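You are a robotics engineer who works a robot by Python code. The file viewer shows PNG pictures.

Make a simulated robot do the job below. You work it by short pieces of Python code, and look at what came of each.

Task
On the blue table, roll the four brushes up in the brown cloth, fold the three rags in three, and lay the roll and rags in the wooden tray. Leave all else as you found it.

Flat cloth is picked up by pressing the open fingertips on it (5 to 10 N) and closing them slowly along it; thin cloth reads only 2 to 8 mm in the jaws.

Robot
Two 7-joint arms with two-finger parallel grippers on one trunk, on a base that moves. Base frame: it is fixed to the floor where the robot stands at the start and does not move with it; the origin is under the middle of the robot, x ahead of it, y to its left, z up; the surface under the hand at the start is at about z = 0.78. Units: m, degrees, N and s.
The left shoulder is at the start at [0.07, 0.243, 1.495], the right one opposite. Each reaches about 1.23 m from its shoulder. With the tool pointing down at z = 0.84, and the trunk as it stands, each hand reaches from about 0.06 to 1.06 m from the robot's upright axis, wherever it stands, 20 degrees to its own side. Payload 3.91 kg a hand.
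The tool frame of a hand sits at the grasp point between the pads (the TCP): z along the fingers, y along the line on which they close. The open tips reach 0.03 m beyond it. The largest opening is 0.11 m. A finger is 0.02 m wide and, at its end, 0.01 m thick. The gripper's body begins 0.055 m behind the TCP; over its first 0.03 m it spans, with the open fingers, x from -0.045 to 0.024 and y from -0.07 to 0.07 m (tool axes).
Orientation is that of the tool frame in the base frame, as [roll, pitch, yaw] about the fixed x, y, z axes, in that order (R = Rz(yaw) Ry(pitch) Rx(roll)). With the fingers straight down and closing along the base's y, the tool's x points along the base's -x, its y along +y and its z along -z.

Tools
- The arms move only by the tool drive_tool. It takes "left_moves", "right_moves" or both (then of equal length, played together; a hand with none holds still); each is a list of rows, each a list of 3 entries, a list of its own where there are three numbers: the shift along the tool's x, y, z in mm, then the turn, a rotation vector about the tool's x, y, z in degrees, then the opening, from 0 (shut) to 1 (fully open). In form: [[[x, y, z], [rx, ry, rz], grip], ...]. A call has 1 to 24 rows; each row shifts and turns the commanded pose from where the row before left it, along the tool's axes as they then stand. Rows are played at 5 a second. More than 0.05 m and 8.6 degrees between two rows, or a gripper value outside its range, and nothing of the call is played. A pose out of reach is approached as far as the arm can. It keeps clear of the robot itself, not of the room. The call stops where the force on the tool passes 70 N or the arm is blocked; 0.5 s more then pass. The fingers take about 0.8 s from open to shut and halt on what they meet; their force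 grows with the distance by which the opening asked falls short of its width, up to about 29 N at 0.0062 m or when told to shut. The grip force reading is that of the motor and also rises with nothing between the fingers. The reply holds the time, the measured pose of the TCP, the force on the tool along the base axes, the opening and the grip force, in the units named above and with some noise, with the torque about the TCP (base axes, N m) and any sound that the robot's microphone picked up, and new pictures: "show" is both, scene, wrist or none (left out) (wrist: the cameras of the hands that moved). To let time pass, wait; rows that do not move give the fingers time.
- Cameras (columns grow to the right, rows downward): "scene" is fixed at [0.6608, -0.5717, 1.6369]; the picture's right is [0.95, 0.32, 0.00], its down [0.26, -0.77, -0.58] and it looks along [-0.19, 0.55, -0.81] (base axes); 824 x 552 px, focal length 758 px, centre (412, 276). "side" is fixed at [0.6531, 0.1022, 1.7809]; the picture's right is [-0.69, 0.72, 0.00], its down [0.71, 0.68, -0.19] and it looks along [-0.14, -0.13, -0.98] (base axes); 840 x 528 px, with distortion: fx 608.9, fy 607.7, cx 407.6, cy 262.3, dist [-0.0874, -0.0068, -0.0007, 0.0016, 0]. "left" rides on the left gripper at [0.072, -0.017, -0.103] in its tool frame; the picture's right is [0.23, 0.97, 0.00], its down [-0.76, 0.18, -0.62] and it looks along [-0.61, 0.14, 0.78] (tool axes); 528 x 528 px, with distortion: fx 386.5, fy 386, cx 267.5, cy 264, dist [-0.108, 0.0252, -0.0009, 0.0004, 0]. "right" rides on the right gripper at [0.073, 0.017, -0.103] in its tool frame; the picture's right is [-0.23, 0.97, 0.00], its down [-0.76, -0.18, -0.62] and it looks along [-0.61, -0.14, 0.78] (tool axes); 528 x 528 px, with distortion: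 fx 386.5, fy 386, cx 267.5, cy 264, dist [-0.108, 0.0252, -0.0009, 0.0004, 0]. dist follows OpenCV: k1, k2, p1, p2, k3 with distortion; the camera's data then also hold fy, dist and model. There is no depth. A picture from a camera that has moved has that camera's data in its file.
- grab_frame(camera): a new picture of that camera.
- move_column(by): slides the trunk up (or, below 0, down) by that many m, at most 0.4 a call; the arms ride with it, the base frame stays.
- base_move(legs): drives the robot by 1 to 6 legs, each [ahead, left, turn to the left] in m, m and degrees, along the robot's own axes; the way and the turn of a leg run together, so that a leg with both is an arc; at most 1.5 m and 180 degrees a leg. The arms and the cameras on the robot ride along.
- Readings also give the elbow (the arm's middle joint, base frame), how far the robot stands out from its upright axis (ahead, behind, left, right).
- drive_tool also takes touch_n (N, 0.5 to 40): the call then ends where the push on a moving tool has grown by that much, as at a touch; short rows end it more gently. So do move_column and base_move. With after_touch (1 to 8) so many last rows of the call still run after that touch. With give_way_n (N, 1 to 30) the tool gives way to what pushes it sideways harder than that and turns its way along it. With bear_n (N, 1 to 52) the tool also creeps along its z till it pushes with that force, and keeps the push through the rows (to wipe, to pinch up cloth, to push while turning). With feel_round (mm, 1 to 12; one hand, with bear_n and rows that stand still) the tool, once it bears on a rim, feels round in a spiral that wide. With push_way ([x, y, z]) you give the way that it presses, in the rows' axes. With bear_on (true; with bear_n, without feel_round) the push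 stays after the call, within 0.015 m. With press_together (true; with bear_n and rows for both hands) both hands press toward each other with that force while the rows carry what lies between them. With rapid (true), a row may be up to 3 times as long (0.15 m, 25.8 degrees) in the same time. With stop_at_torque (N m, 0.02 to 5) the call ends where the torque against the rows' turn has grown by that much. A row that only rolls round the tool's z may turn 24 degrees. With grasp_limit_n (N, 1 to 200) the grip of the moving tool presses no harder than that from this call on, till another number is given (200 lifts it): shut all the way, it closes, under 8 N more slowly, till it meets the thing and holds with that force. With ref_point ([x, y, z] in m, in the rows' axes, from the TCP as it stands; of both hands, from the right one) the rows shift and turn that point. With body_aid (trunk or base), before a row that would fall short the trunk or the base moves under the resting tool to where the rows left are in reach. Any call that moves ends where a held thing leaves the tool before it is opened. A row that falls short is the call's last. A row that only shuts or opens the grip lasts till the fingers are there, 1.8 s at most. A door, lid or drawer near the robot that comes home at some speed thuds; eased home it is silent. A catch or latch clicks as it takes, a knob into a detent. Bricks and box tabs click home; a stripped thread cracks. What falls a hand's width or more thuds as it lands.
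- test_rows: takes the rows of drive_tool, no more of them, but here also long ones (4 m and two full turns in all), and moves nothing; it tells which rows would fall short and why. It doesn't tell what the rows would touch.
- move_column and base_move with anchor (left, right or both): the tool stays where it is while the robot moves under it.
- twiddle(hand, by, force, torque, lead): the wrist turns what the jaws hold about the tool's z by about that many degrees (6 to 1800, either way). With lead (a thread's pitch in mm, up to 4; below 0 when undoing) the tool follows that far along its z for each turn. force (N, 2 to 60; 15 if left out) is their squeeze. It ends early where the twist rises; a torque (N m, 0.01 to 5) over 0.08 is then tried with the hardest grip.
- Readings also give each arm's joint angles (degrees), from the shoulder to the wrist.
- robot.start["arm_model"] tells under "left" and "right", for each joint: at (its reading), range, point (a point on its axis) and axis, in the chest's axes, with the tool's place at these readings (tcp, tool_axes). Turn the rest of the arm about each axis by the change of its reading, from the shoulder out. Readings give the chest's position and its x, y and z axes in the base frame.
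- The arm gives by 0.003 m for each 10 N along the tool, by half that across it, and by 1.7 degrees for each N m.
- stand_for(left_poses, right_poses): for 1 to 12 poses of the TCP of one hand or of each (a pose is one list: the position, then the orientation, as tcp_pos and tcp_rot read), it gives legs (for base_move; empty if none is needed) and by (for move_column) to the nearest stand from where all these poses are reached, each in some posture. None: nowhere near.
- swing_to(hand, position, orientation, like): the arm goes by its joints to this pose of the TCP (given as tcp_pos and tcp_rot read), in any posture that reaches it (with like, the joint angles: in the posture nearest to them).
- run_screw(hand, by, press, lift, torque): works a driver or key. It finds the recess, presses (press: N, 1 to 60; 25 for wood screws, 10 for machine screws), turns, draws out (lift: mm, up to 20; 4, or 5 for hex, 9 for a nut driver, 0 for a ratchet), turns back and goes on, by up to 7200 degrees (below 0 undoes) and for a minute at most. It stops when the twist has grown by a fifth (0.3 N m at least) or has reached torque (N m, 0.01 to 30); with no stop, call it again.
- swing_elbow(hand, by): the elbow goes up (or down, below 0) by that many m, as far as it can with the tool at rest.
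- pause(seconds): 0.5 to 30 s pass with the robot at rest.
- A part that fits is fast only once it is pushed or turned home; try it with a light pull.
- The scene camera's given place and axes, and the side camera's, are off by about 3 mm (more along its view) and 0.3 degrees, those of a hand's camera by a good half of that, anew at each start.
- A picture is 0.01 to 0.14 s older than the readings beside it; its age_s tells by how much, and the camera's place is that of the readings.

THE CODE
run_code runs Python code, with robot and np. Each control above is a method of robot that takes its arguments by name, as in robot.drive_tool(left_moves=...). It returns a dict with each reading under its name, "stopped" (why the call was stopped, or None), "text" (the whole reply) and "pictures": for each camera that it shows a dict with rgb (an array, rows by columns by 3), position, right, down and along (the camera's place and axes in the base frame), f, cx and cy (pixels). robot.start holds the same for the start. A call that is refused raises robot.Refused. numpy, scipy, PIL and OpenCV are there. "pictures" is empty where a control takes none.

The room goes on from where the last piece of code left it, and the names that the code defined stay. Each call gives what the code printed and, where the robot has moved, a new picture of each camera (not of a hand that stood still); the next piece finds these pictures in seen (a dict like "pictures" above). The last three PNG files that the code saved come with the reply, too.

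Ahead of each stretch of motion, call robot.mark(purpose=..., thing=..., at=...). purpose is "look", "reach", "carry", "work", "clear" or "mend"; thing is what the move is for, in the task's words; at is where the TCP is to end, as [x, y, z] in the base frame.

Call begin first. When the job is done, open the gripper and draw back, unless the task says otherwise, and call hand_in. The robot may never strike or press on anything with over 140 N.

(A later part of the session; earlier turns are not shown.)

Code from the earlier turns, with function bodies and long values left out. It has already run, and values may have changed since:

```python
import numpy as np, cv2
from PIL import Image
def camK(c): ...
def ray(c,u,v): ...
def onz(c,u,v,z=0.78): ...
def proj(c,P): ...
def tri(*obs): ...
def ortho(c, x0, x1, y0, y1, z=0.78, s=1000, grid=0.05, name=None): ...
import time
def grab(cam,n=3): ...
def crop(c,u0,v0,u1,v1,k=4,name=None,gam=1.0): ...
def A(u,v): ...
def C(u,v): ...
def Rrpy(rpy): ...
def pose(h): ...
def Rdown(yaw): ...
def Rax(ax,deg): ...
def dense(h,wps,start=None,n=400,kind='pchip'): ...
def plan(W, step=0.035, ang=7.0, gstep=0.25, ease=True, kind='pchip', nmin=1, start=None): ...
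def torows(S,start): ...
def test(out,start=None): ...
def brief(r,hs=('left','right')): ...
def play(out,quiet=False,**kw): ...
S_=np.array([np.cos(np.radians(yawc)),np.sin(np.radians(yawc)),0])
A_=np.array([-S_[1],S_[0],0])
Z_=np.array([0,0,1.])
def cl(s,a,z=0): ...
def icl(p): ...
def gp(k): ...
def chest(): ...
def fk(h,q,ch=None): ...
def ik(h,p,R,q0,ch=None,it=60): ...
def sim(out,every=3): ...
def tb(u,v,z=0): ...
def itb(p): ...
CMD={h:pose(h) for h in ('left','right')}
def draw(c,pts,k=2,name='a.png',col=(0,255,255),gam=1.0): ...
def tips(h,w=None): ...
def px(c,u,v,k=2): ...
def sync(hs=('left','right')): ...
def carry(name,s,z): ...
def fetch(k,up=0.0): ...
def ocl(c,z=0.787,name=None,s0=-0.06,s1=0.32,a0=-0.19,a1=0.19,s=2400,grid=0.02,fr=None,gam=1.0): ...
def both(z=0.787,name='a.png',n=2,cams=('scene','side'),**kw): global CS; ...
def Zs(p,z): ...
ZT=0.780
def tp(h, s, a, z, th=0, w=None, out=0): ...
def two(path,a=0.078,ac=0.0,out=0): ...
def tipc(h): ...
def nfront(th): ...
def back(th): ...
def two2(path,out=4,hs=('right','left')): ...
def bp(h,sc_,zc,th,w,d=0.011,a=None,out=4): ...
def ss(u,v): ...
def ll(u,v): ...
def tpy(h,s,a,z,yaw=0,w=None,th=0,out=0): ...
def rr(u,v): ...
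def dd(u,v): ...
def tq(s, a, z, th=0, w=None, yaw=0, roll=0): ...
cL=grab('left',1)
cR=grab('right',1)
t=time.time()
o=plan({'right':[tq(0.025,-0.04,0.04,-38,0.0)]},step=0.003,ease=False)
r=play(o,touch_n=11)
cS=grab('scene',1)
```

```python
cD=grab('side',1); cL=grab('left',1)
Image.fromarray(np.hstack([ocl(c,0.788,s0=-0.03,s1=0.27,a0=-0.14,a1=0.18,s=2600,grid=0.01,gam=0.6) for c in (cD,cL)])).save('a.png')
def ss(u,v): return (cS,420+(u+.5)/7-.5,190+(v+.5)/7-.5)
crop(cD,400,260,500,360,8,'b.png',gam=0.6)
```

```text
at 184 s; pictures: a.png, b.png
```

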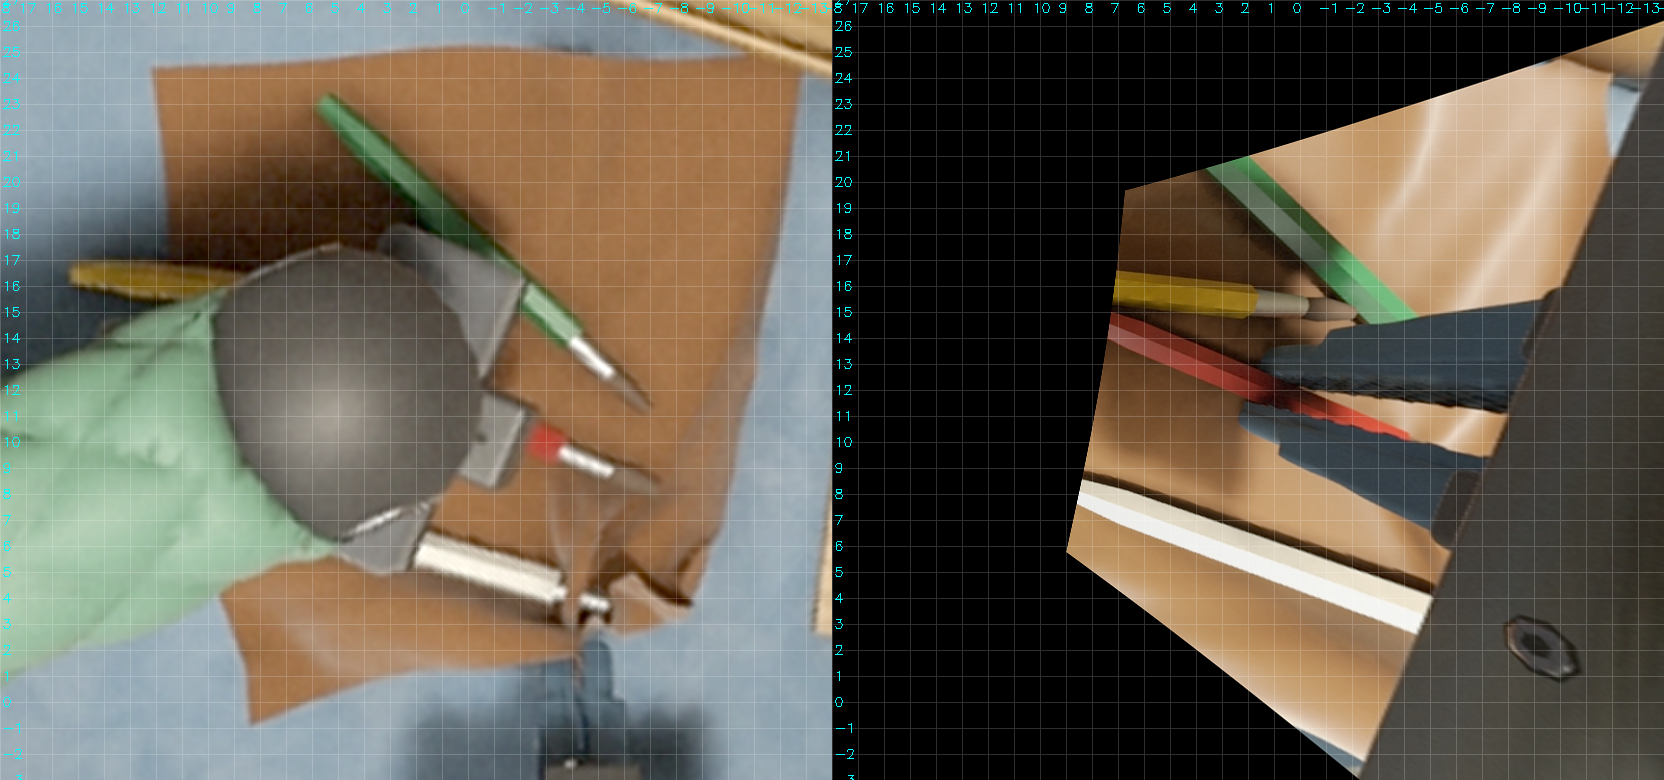

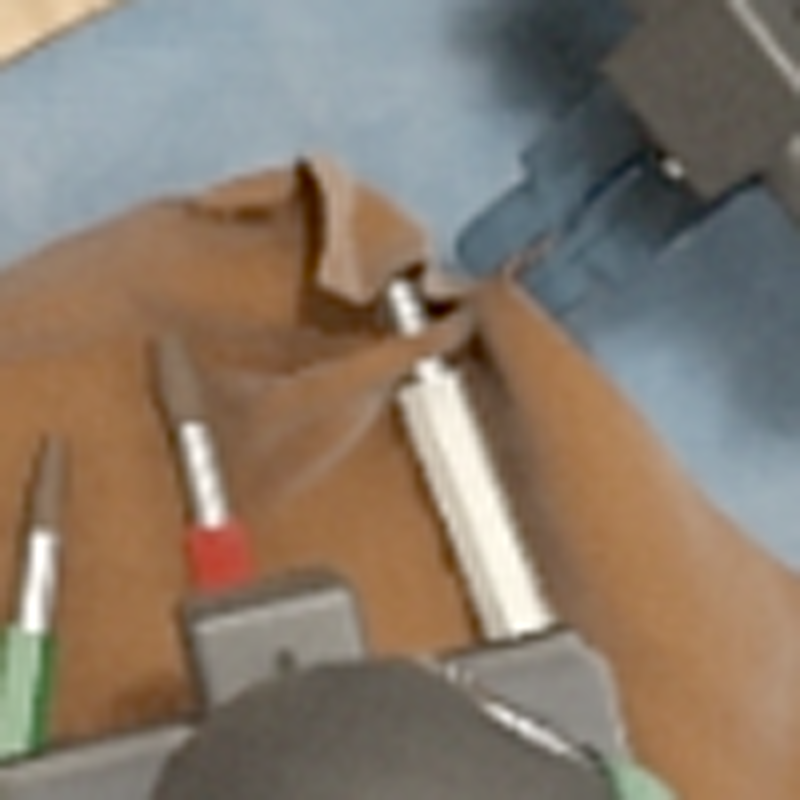

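```python
t=time.time()
sync(('left',))
robot.mark(purpose='mend',thing='red brush',at=list(tpy('left',0.131,0.058,0.006,-4,out=10)[0]))
o=plan({'left':[tpy('left',0.119,0.014,0.017,-20,0.0,out=10),tpy('left',0.129,0.052,0.016,-6,0.0,out=10),tpy('left',0.131,0.058,0.0062,-4,0.0,out=10)]},step=0.012,ang=5); r=play(o,quiet=True)
o=plan({'left':[(None,None,0.02)]},ease=False,nmin=2); r=play(o,quiet=True); sync(('left',))
robot.mark(purpose='mend',thing='white brush',at=list(tpy('left',0.058,0.012,0.016,-17,out=10)[0]))
o=plan({'left':[tpy('left',0.13,0.058,0.028,-5,0.02,out=10),tpy('left',0.095,0.04,0.048,-12,0.022,out=12),tpy('left',0.061,0.018,0.042,-17,0.022,out=14,th=6)]},step=0.02); test(o); r=play(o)
cL=grab('left',1); cS=grab('scene',1); cD=grab('side',1)
crop(cL,100,0,420,340,3,'a.png',gam=0.6); crop(cS,420,170,560,310,7,'b.png',gam=0.6)
print(time.time()-t)
```

```text
every row is in reach
  err left [ 0.4 -0.2  1. ] 0.27
t 189.2 stopped: None
  left pos [0.5492, 0.1275, 0.8519] rot [-173.8, 14.1, 64.3] F [0.2, -0.1, 0.1] w 0.0222 gf 0.0 elb [0.467, 0.647, 1.082] q [33.8, 25.5, -74.5, 102.5, 52.5, -80.7, -38.5]
  > left joints allow a turn about the tool's z of: [150.0, -240.0]
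49.252628803253174
at 189 s; pictures: scene, left, side, a.png, b.png
```

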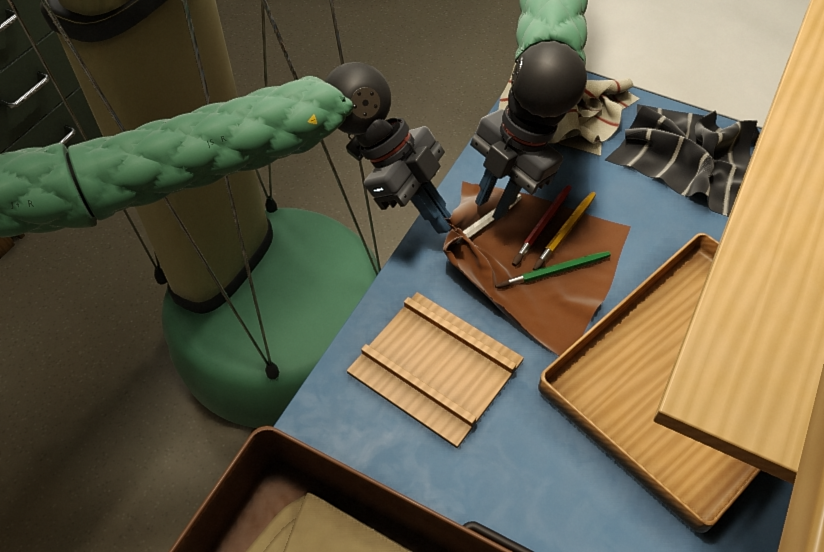

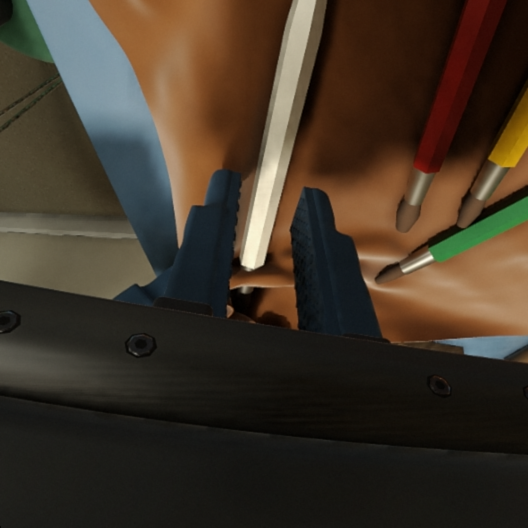

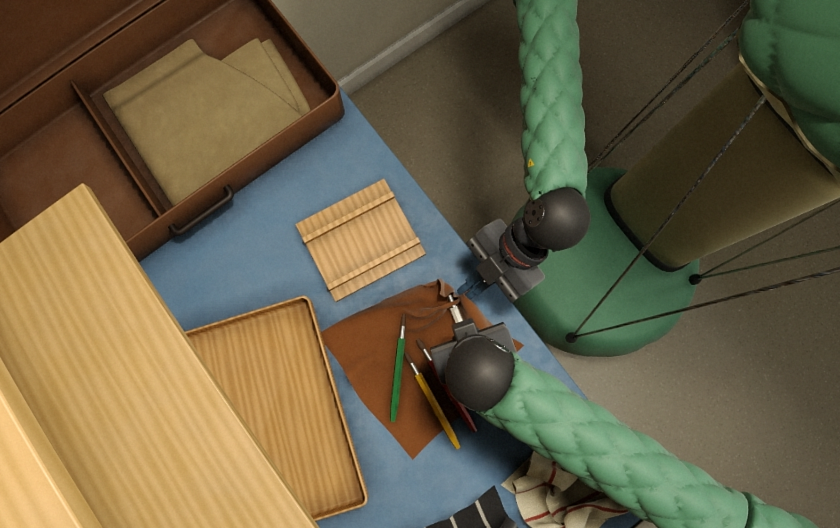

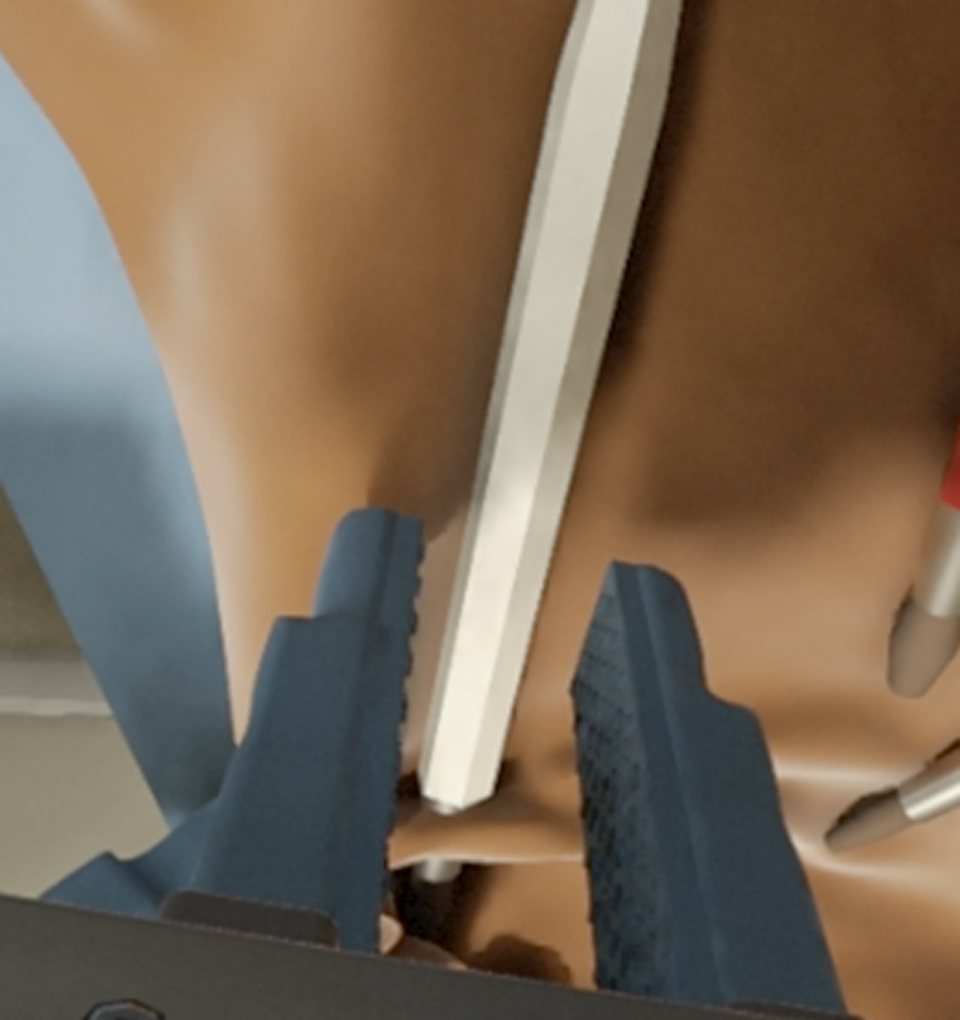

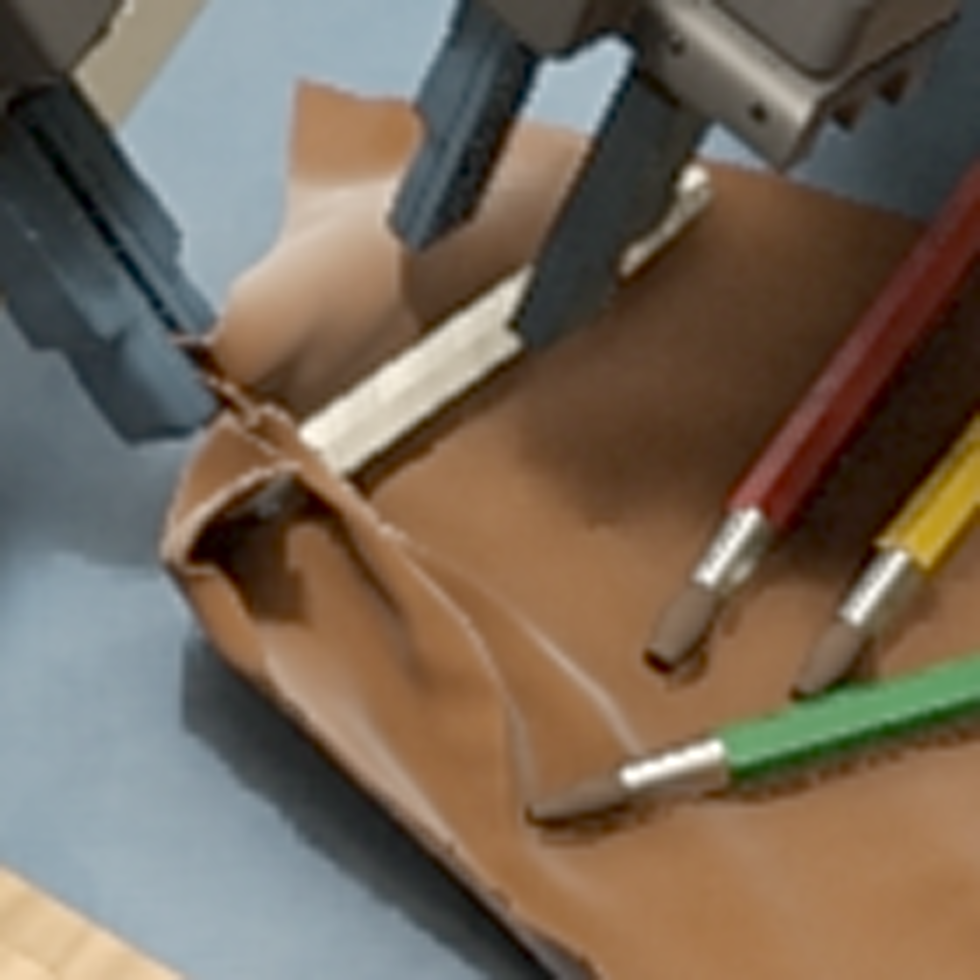

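```python
t=time.time()
def ll(u,v): return (cL,100+(u+.5)/3-.5,(v+.5)/3-.5)
def ss(u,v): return (cS,420+(u+.5)/7-.5,170+(v+.5)/7-.5)
X,e=tri(ll(458,795),ss(326,452)); sh=icl(X); en=icl(onz(*ss(695,182),z=ZT+0.0065)); print(sh,e,en,np.linalg.norm(sh-en))
d=(en-sh)/np.linalg.norm(en-sh); g=sh+0.045*d; yw=-np.degrees(np.arctan2(d[0],d[1])); sl=np.degrees(np.arcsin(-d[2])); print(g,yw,sl)
print(proj(cL,cl(*g))*3-[300,0], proj(cL,cl(*(sh+0.09*d)))*3-[300,0])
```

```text
[ 0.0486 -0.0329  0.0343] [0.001, 0.001] [0.0745 0.0919 0.0065] 0.1304557012935809
[0.05753407 0.0101491  0.02471054] -11.724281557299657 12.304032887671323
[[493.02153361 561.59381929]] [[550.94601124 243.6508187 ]]
at 189 s; pictures: none, as the robot has not moved
```

```python
t=time.time()
def plane(a,b):
    p,r1=ray(*a); _,r2=ray(*b); n=np.cross(r1,r2); n/=np.linalg.norm(n); return n,n@p
n1,_=plane(ll(458,795),ll(612,100)); n2,_=plane(ss(326,452),ss(510,312))
d=np.cross(n1,n2); d/=np.linalg.norm(d); d=np.array([d@S_,d@A_,d[2]]); d*=np.sign(d[1]); print(d, sh+0.132*d)
# keep the end on the cloth
dz=(0.0065-sh[2])/0.132
best=min(np.arange(0.1,0.45,0.005),key=lambda k:abs(n1@(k*S_+np.sqrt(1-k*k-dz*dz)*A_+dz*Z_)))
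d=np.array([best,np.sqrt(1-best**2-dz*dz),dz]); g=sh+0.045*d; yw=-np.degrees(np.arctan2(d[0],d[1])); print(d,g,yw)
sync(('left',))
o=plan({'left':[tpy('left',g[0]-0.0006,g[1]-0.001,g[2]-0.0055,yw,0.022,out=13,th=6)]},step=0.008); test(o); r=play(o,quiet=True)
o=plan({'left':[(None,None,0.0)]},ease=False,nmin=3); o['left']+=[o['left'][-1]]*2; r=play(o,grasp_limit_n=24)
cS=grab('scene',1); crop(cS,420,170,560,310,7,'b.png',gam=0.6)
print(time.time()-t)
```

```text
[ 0.22815246  0.96251866 -0.14664337] [0.07871612 0.09415246 0.01494307]
[ 0.225       0.95132544 -0.21060606] [0.058725   0.00990964 0.02482273] -13.30662763463428
every row is in reach
  err left [ 0.4 -0.2 -0.9] 0.25
t 192.0 stopped: None
  left pos [0.5442, 0.119, 0.8275] rot [-173.7, 12.9, 67.5] F [-0.6, -0.1, 0.4] w 0.0118 gf 22.9 elb [0.458, 0.635, 1.071] q [32.6, 24.1, -75.0, 100.2, 49.8, -79.7, -35.6]
  > left joints allow a turn about the tool's z of: [150.0, -230.0]
22.93915581703186
at 192 s; pictures: scene, left, side, b.png
```

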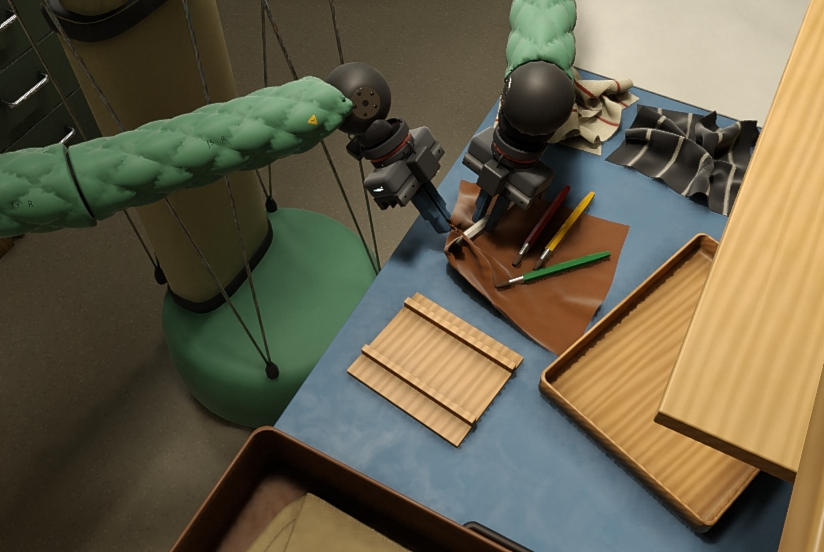

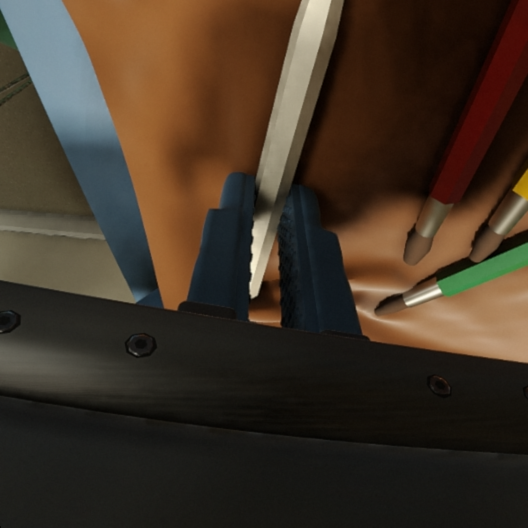

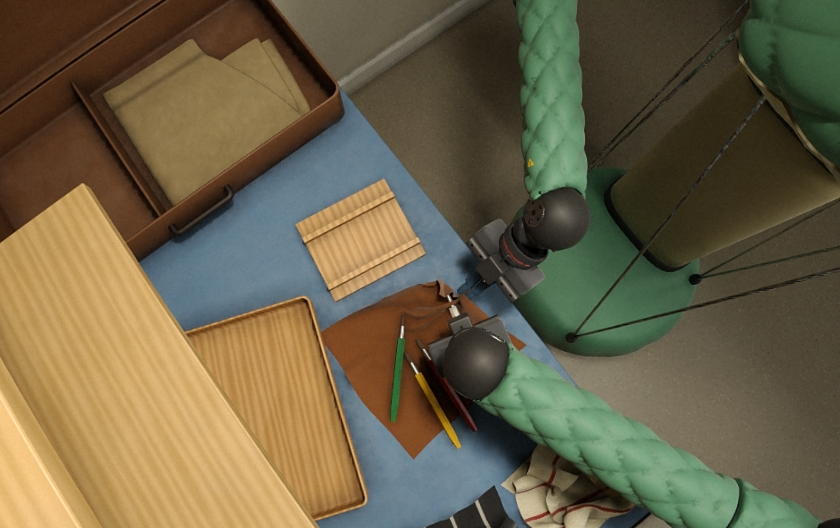

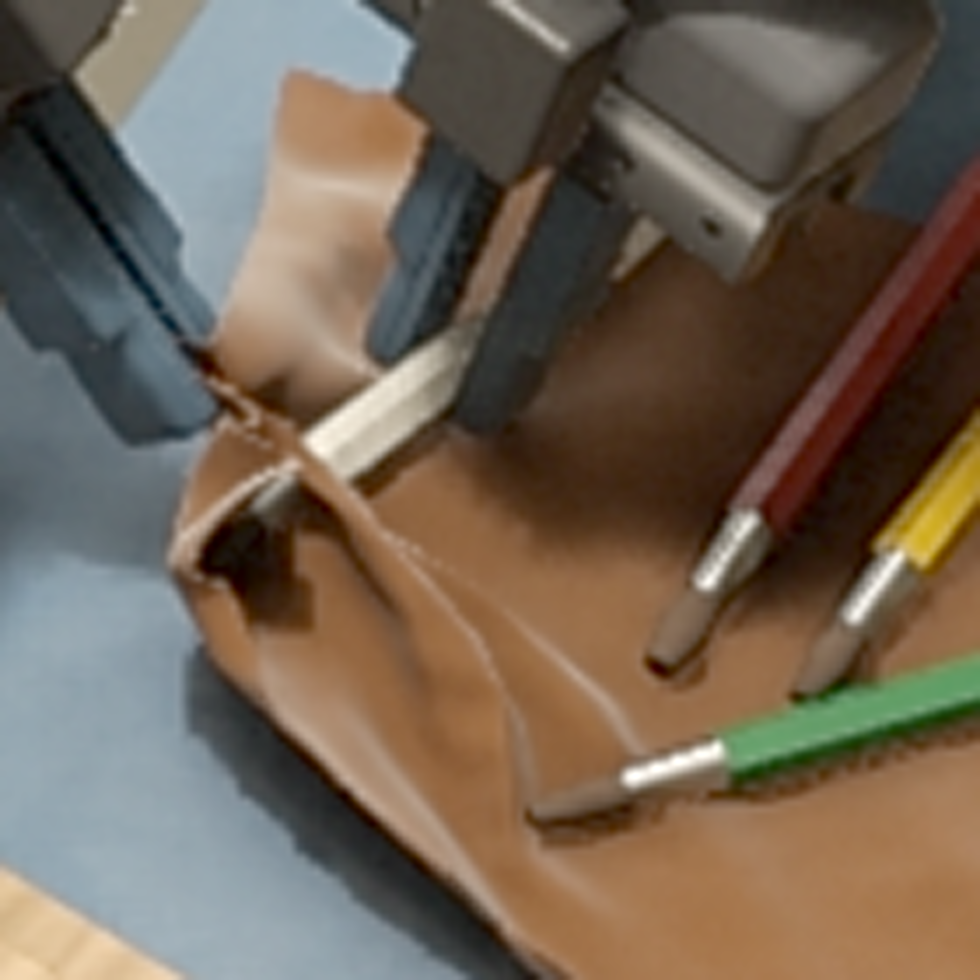

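```python
t=time.time()
sync()
robot.mark(purpose='mend',thing='white brush',at=list(CMD['left'][0]+0.042*S_+0.012*Z_))
o=plan({'left':[(CMD['left'][0]+0.042*S_+0.012*Z_+0.004*A_,None,0.0)],'right':[tq(0.022,-0.042,0.022,-38,0.0)]},step=0.003,ease=False); r=play(o,touch_n=9)
print(tipc('left'),tipc('right'))
cS=grab('scene',1); crop(cS,420,170,560,310,7,'b.png',gam=0.6)
print(time.time()-t)
```

```text
err left [0.1 0.4 0.5] 0.19
  err right [ 0.8 -0.6 -0.3] 0.5
t 195.5 stopped: None
  left pos [0.5863, 0.1158, 0.84] rot [-173.6, 12.8, 67.4] F [-2.5, -0.2, -1.7] w 0.0118 gf 23.3 elb [0.48, 0.626, 1.084] q [35.5, 23.4, -74.1, 97.3, 52.9, -80.2, -37.9]
  right pos [0.4762, 0.0735, 0.8253] rot [180.0, 38.5, 169.6] F [2.5, -0.2, 1.1] w 0.0025 gf 29.3 elb [-0.018, -0.235, 1.021] q [-9.9, 31.5, -45.2, 119.0, -19.1, -67.0, 60.2]
  > left joints allow a turn about the tool's z of: [150.0, -230.0]
  > right joints allow a turn about the tool's z of: [100.0, -310.0]
[0.1004 0.0133 0.0309] [ 0.0231 -0.0424  0.0218]
50.647990226745605
at 196 s; pictures: scene, right, left, side, b.png
```

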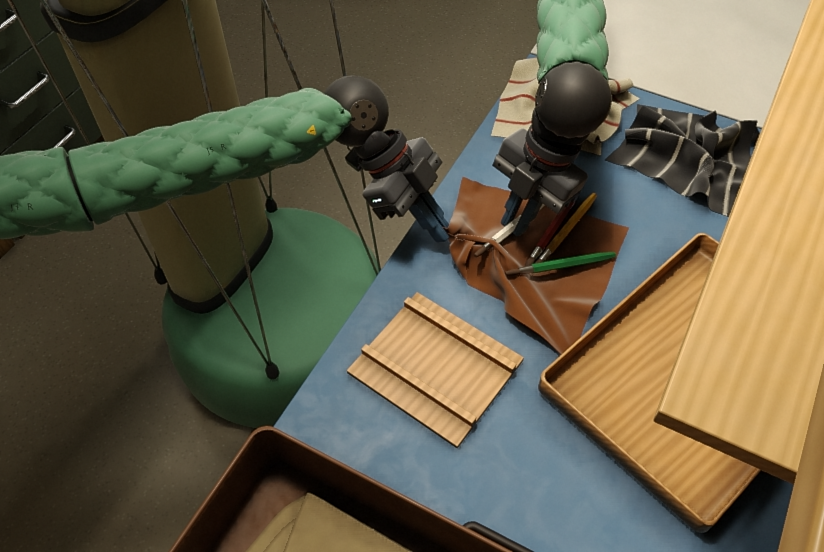

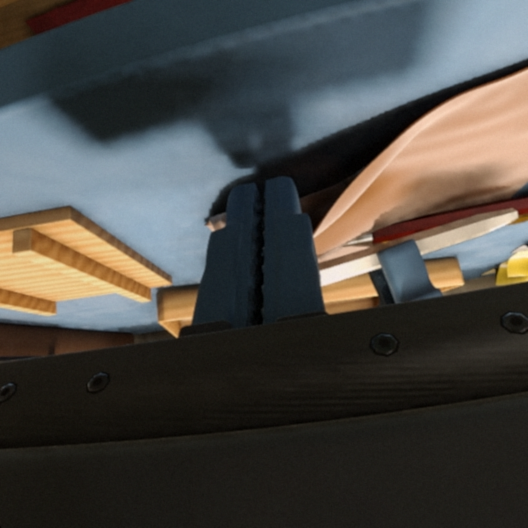

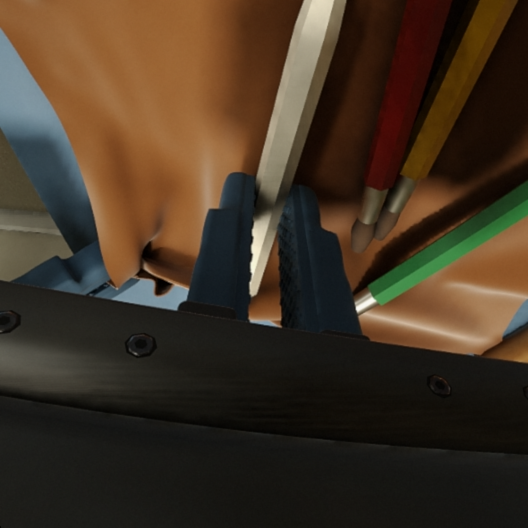

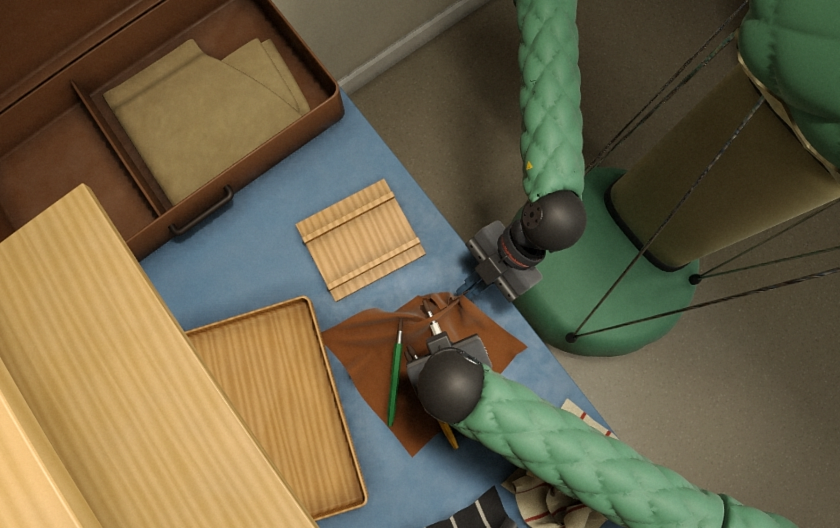

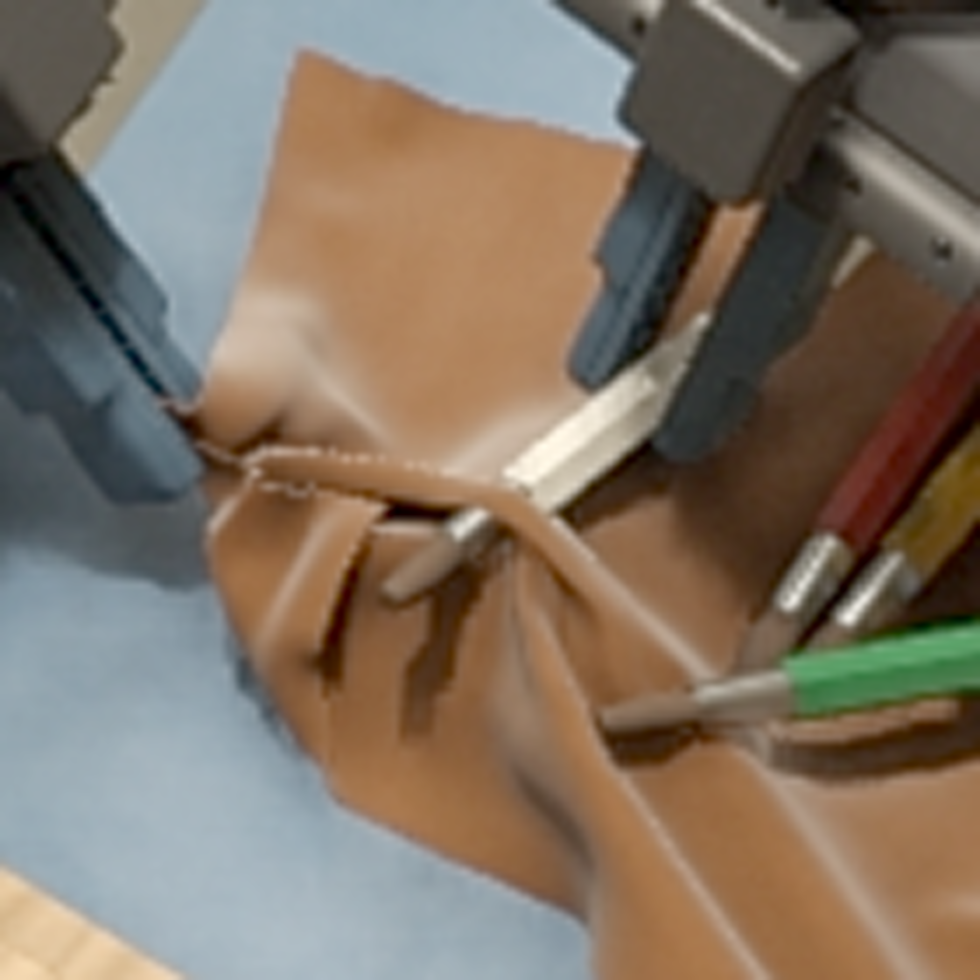

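```python
cD=grab('side',1)
crop(cD,400,280,480,360,10,'a.png',gam=0.6)
pL,RLn=pose('left'); ax=RLn.apply([1,0,0]); gc=pL+RLn.apply([0,0,0.03-0.0055]); print('axis',icl(gc),icl(gc-0.045*ax),icl(gc-0.053*ax),icl(gc-0.088*ax))
print(proj(cS,gc-0.045*ax)*7-[420*7,170*7], proj(cS,gc-0.088*ax)*7-[420*7,170*7], proj(cD,gc-0.045*ax)*10-[4000,2800])
sync()
o=plan({'right':[tq(0.022,-0.042,0.02,-42,0.03),tq(0.05,-0.04,0.02,-50,0.044),tq(0.083,-0.038,0.0205,-52,0.044,yaw=-8)]},step=0.012); test(o)
```

```text
axis [0.1013 0.0144 0.0363] [ 0.092  -0.0285  0.0462] [ 0.0904 -0.0361  0.048 ] [ 0.0831 -0.0695  0.0558]
[[540.3072077  483.04061727]] [[409.4917123  582.43447568]] [[321.70690215 450.25996602]]
every row is in reach
at 201 s; pictures: scene, side, a.png
```

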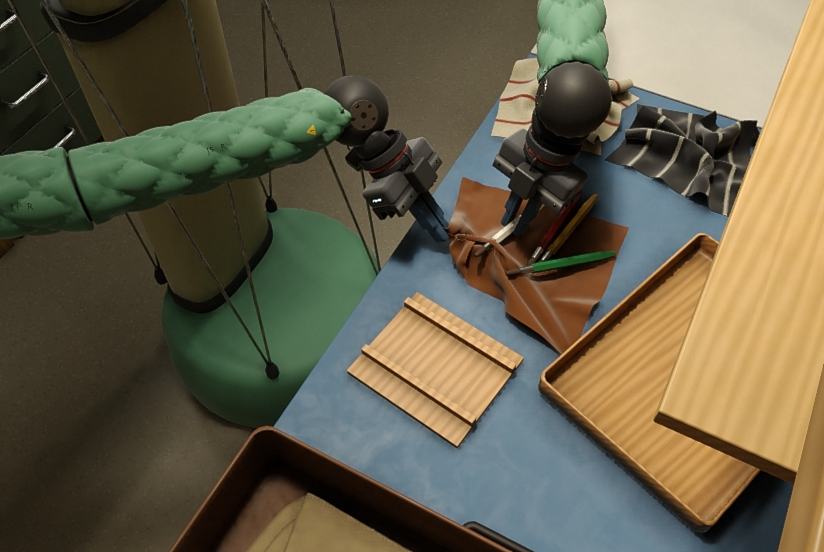

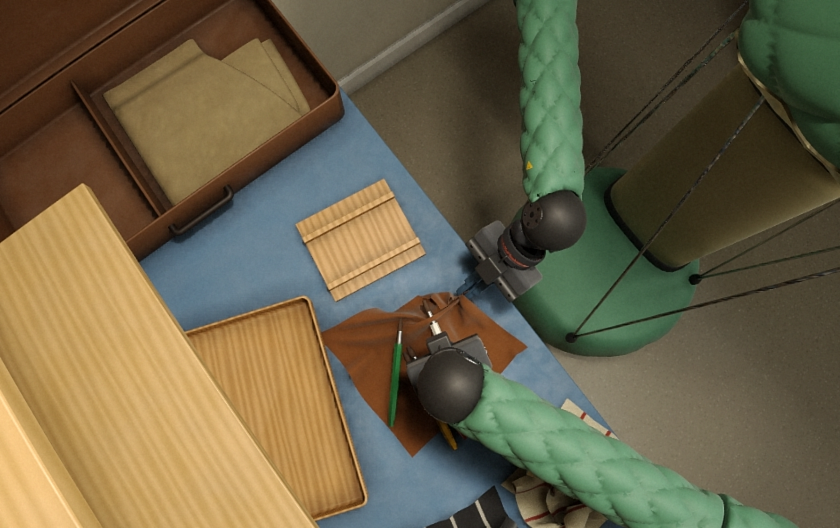

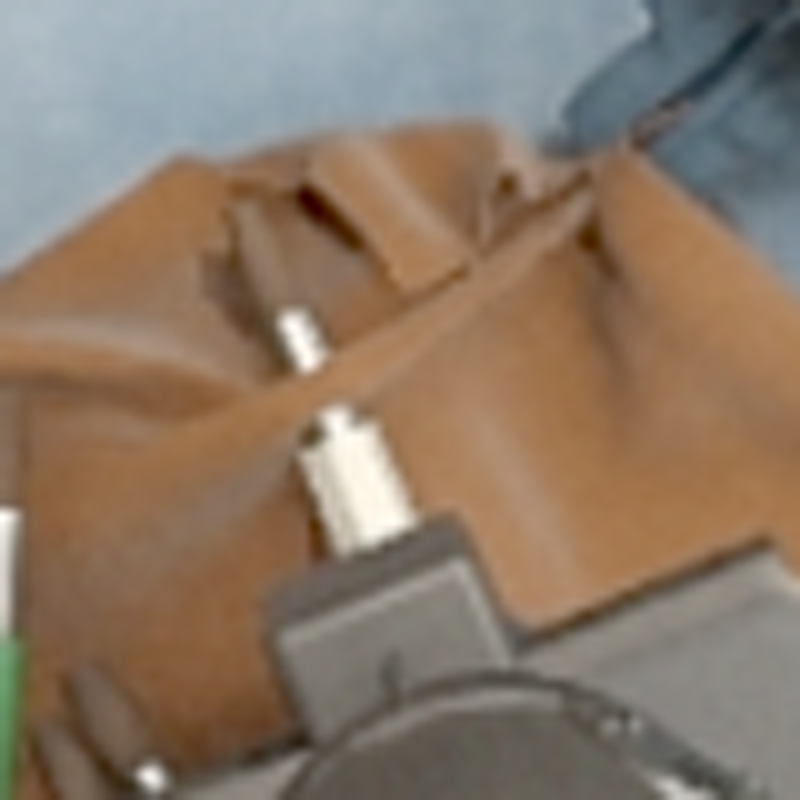

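```python
t=time.time()
sync(('right',))
robot.mark(purpose='mend',thing='brown cloth',at=list(tq(0.088,-0.038,0.019,-52)[0]))
o=plan({'right':[tq(0.023,-0.042,0.021,-38,0.024)]},ease=False,nmin=2); r=play(o,quiet=True)
o=plan({'right':[tq(0.03,-0.04,0.038,-45,0.036),tq(0.06,-0.036,0.039,-52,0.036,yaw=-6),tq(0.088,-0.038,0.0195,-52,0.036,yaw=-8)]},step=0.012); r=play(o)
o=plan({'right':[(None,None,0.0)]},ease=False,nmin=4); o['right']+=[o['right'][-1]]*2; r=play(o); brief(r,('left',))
cS=grab('scene',1); crop(cS,420,170,560,310,7,'b.png',gam=0.6)
print(time.time()-t)
```

```text
err right [-1.   0.9 -0.2] 0.21
t 204.2 stopped: None
  right pos [0.5358, 0.0711, 0.8178] rot [-179.9, 51.8, 161.7] F [-0.1, -0.4, 0.2] w 0.0355 gf 0.1 elb [-0.008, -0.18, 0.996] q [-9.4, 24.8, -42.6, 111.6, -36.5, -62.3, 69.6]
  > right joints allow a turn about the tool's z of: [90.0, -320.0]
  err right [-1.3  1.  -0.6] 0.22
t 211.4 stopped: None
  right pos [0.5355, 0.0712, 0.8174] rot [179.9, 51.8, 161.6] F [0.2, -0.3, 0.5] w 0.0031 gf 22.3 elb [-0.009, -0.179, 0.996] q [-9.4, 24.7, -42.6, 111.5, -36.6, -62.2, 69.6]
  > right joints allow a turn about the tool's z of: [90.0, -320.0]
t 211.4 stopped: None
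  left pos [0.5869, 0.1161, 0.8405] rot [-173.7, 12.9, 67.6] F [0.3, -0.4, -0.5] w 0.0118 gf 22.8 elb [0.479, 0.627, 1.085] q [35.4, 23.5, -74.0, 97.3, 52.8, -80.0, -37.8]
  > right joints allow a turn about the tool's z of: [90.0, -320.0]
168.7510027885437
at 212 s; pictures: scene, right, side, b.png
```

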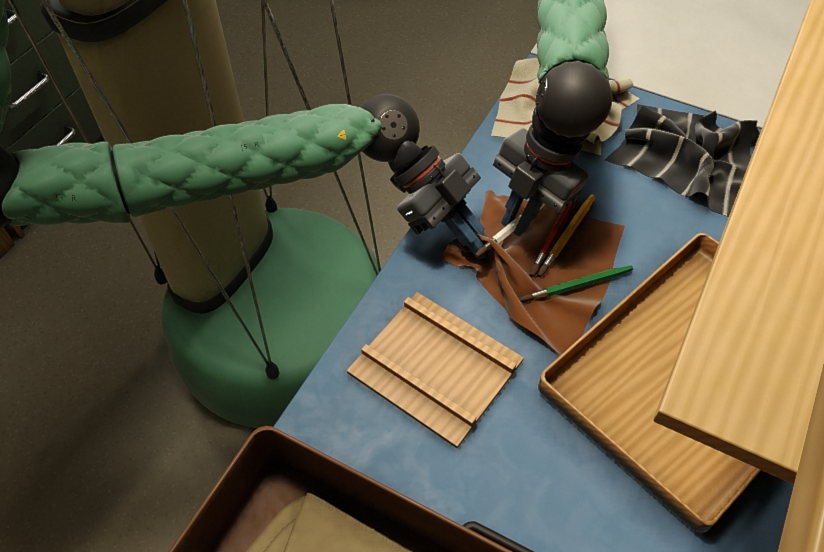

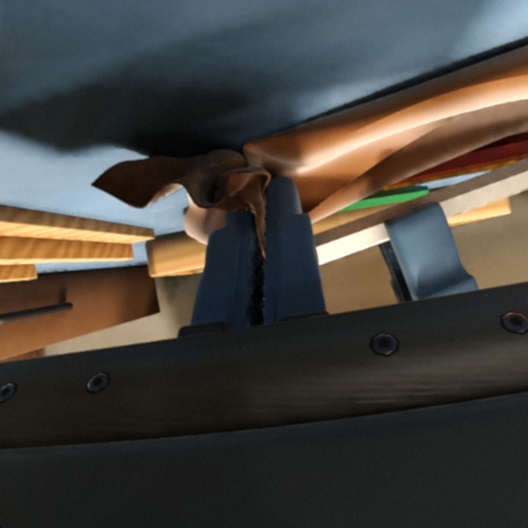

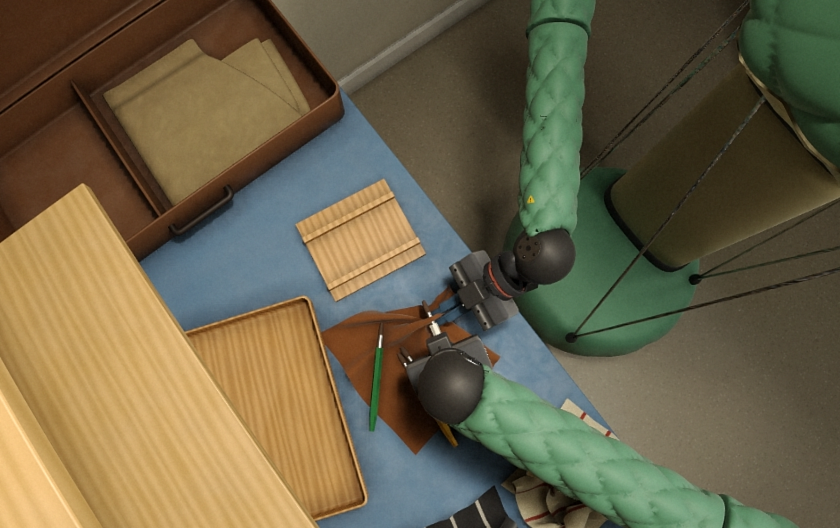

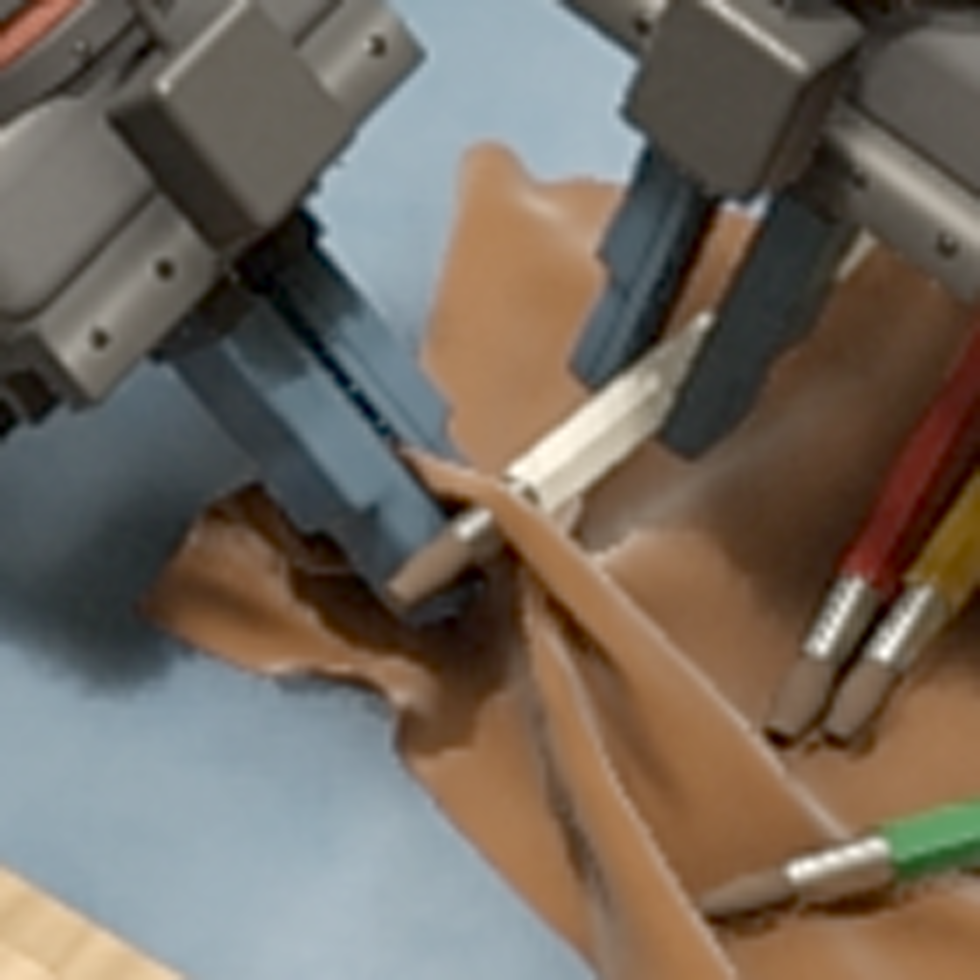

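```python
t=time.time()
sync()
robot.mark(purpose='mend',thing='white brush',at=list(CMD['left'][0]+0.024*Z_))
o=plan({'left':[(CMD['left'][0]+0.024*Z_-0.003*S_,None,0.0)]},step=0.003,ease=False); r=play(o,touch_n=9); brief(r,('right',))
cS=grab('scene',1); crop(cS,420,170,560,310,7,'b.png',gam=0.6)
print(time.time()-t)
```

```text
err left [ 0.2 -0.7  0.6] 0.14
t 214.7 stopped: None
  left pos [0.5841, 0.1159, 0.8651] rot [-173.8, 12.8, 67.6] F [0.5, -0.2, -0.8] w 0.0118 gf 22.7 elb [0.484, 0.63, 1.09] q [36.1, 24.0, -73.6, 100.0, 53.4, -82.0, -36.3]
  > left joints allow a turn about the tool's z of: [150.0, -230.0]
t 214.7 stopped: None
  right pos [0.5354, 0.0711, 0.8173] rot [-180.0, 51.8, 161.6] F [0.0, -0.2, 0.7] w 0.0031 gf 22.2 elb [-0.009, -0.179, 0.996] q [-9.4, 24.8, -42.6, 111.5, -36.6, -62.1, 69.6]
  > left joints allow a turn about the tool's z of: [150.0, -230.0]
61.28457283973694
at 215 s; pictures: scene, left, side, b.png
```

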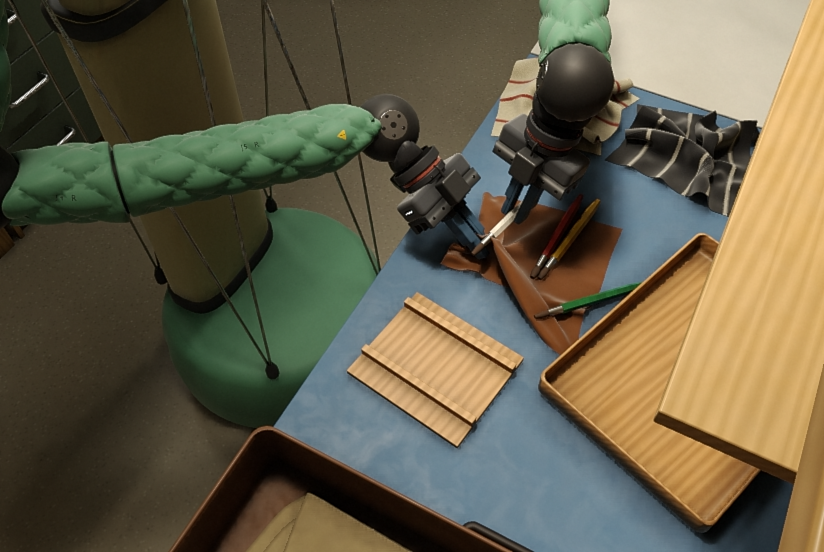

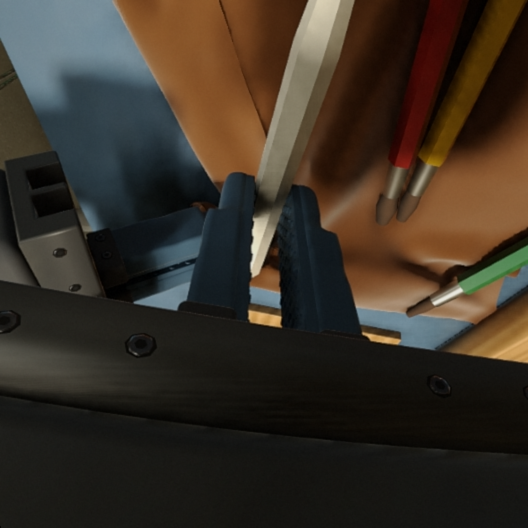

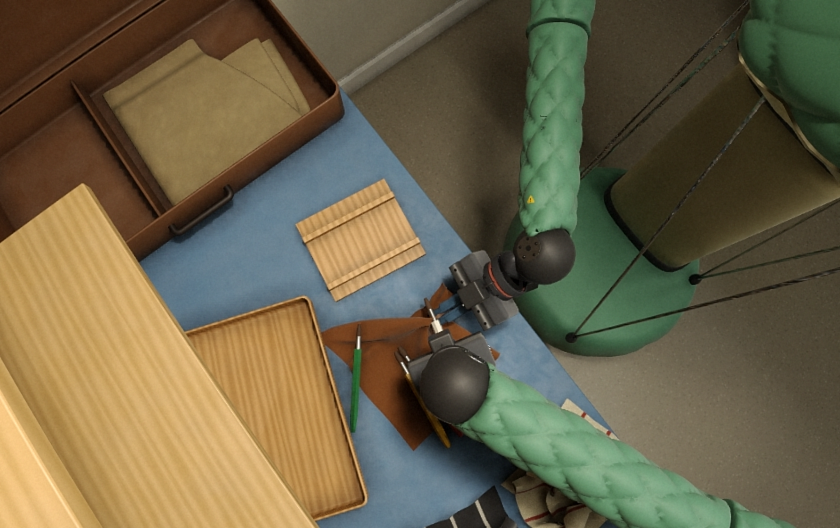

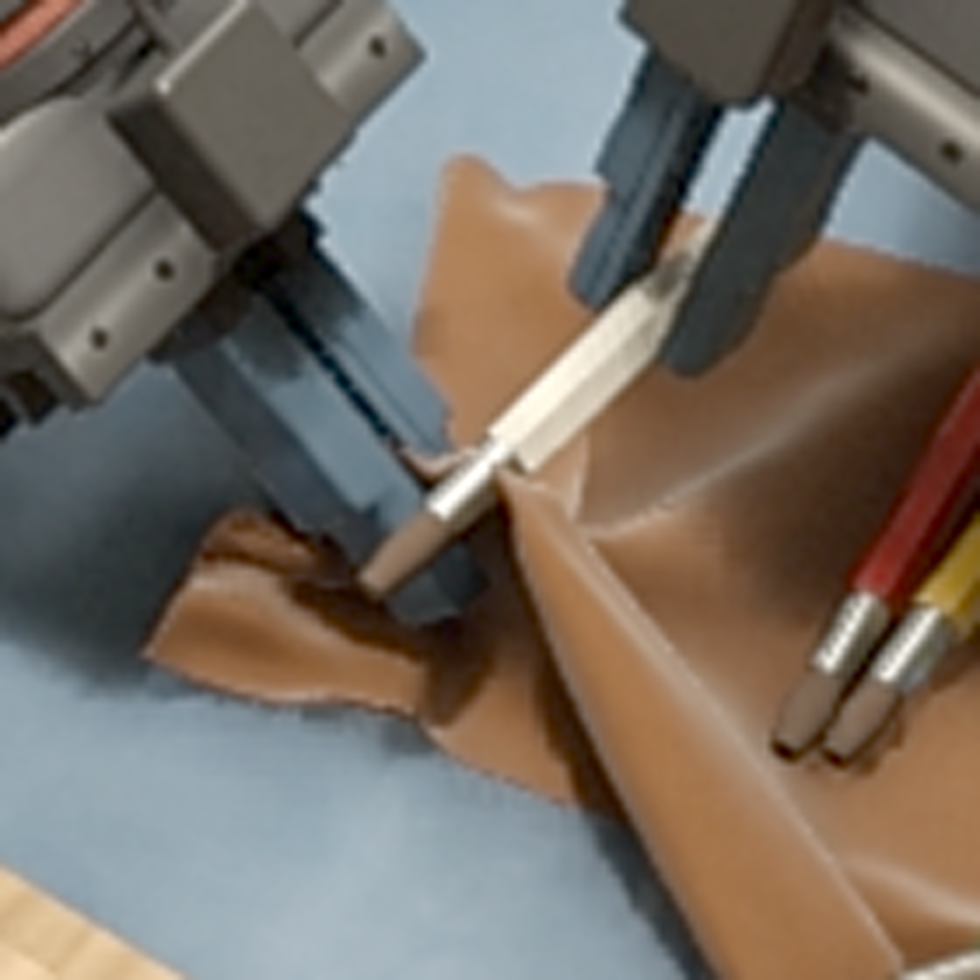

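```python
t=time.time()
sync(('left',))
o=plan({'left':[(CMD['left'][0]+0.018*Z_+0.004*A_,None,0.0)]},step=0.005,ease=False); r=play(o,touch_n=8); brief(r,('right',))
cS=grab('scene',1); crop(cS,420,170,560,310,7,'b.png',gam=0.6)
print(time.time()-t)
```

```text
err left [-0.2  1.  -0.5] 0.14
t 217.1 stopped: None
  left pos [0.5846, 0.1208, 0.8826] rot [-173.7, 12.9, 67.6] F [-0.1, 0.1, 0.0] w 0.0118 gf 22.3 elb [0.488, 0.637, 1.095] q [36.6, 24.7, -73.0, 101.9, 54.1, -83.2, -35.6]
  > left joints allow a turn about the tool's z of: [150.0, -240.0]
t 217.1 stopped: None
  right pos [0.5356, 0.0712, 0.8173] rot [-180.0, 51.8, 161.6] F [-0.1, -0.5, 0.2] w 0.0031 gf 22.5 elb [-0.009, -0.179, 0.996] q [-9.4, 24.7, -42.6, 111.5, -36.6, -62.1, 69.6]
  > left joints allow a turn about the tool's z of: [150.0, -240.0]
27.88892960548401
at 217 s; pictures: scene, left, side, b.png
```

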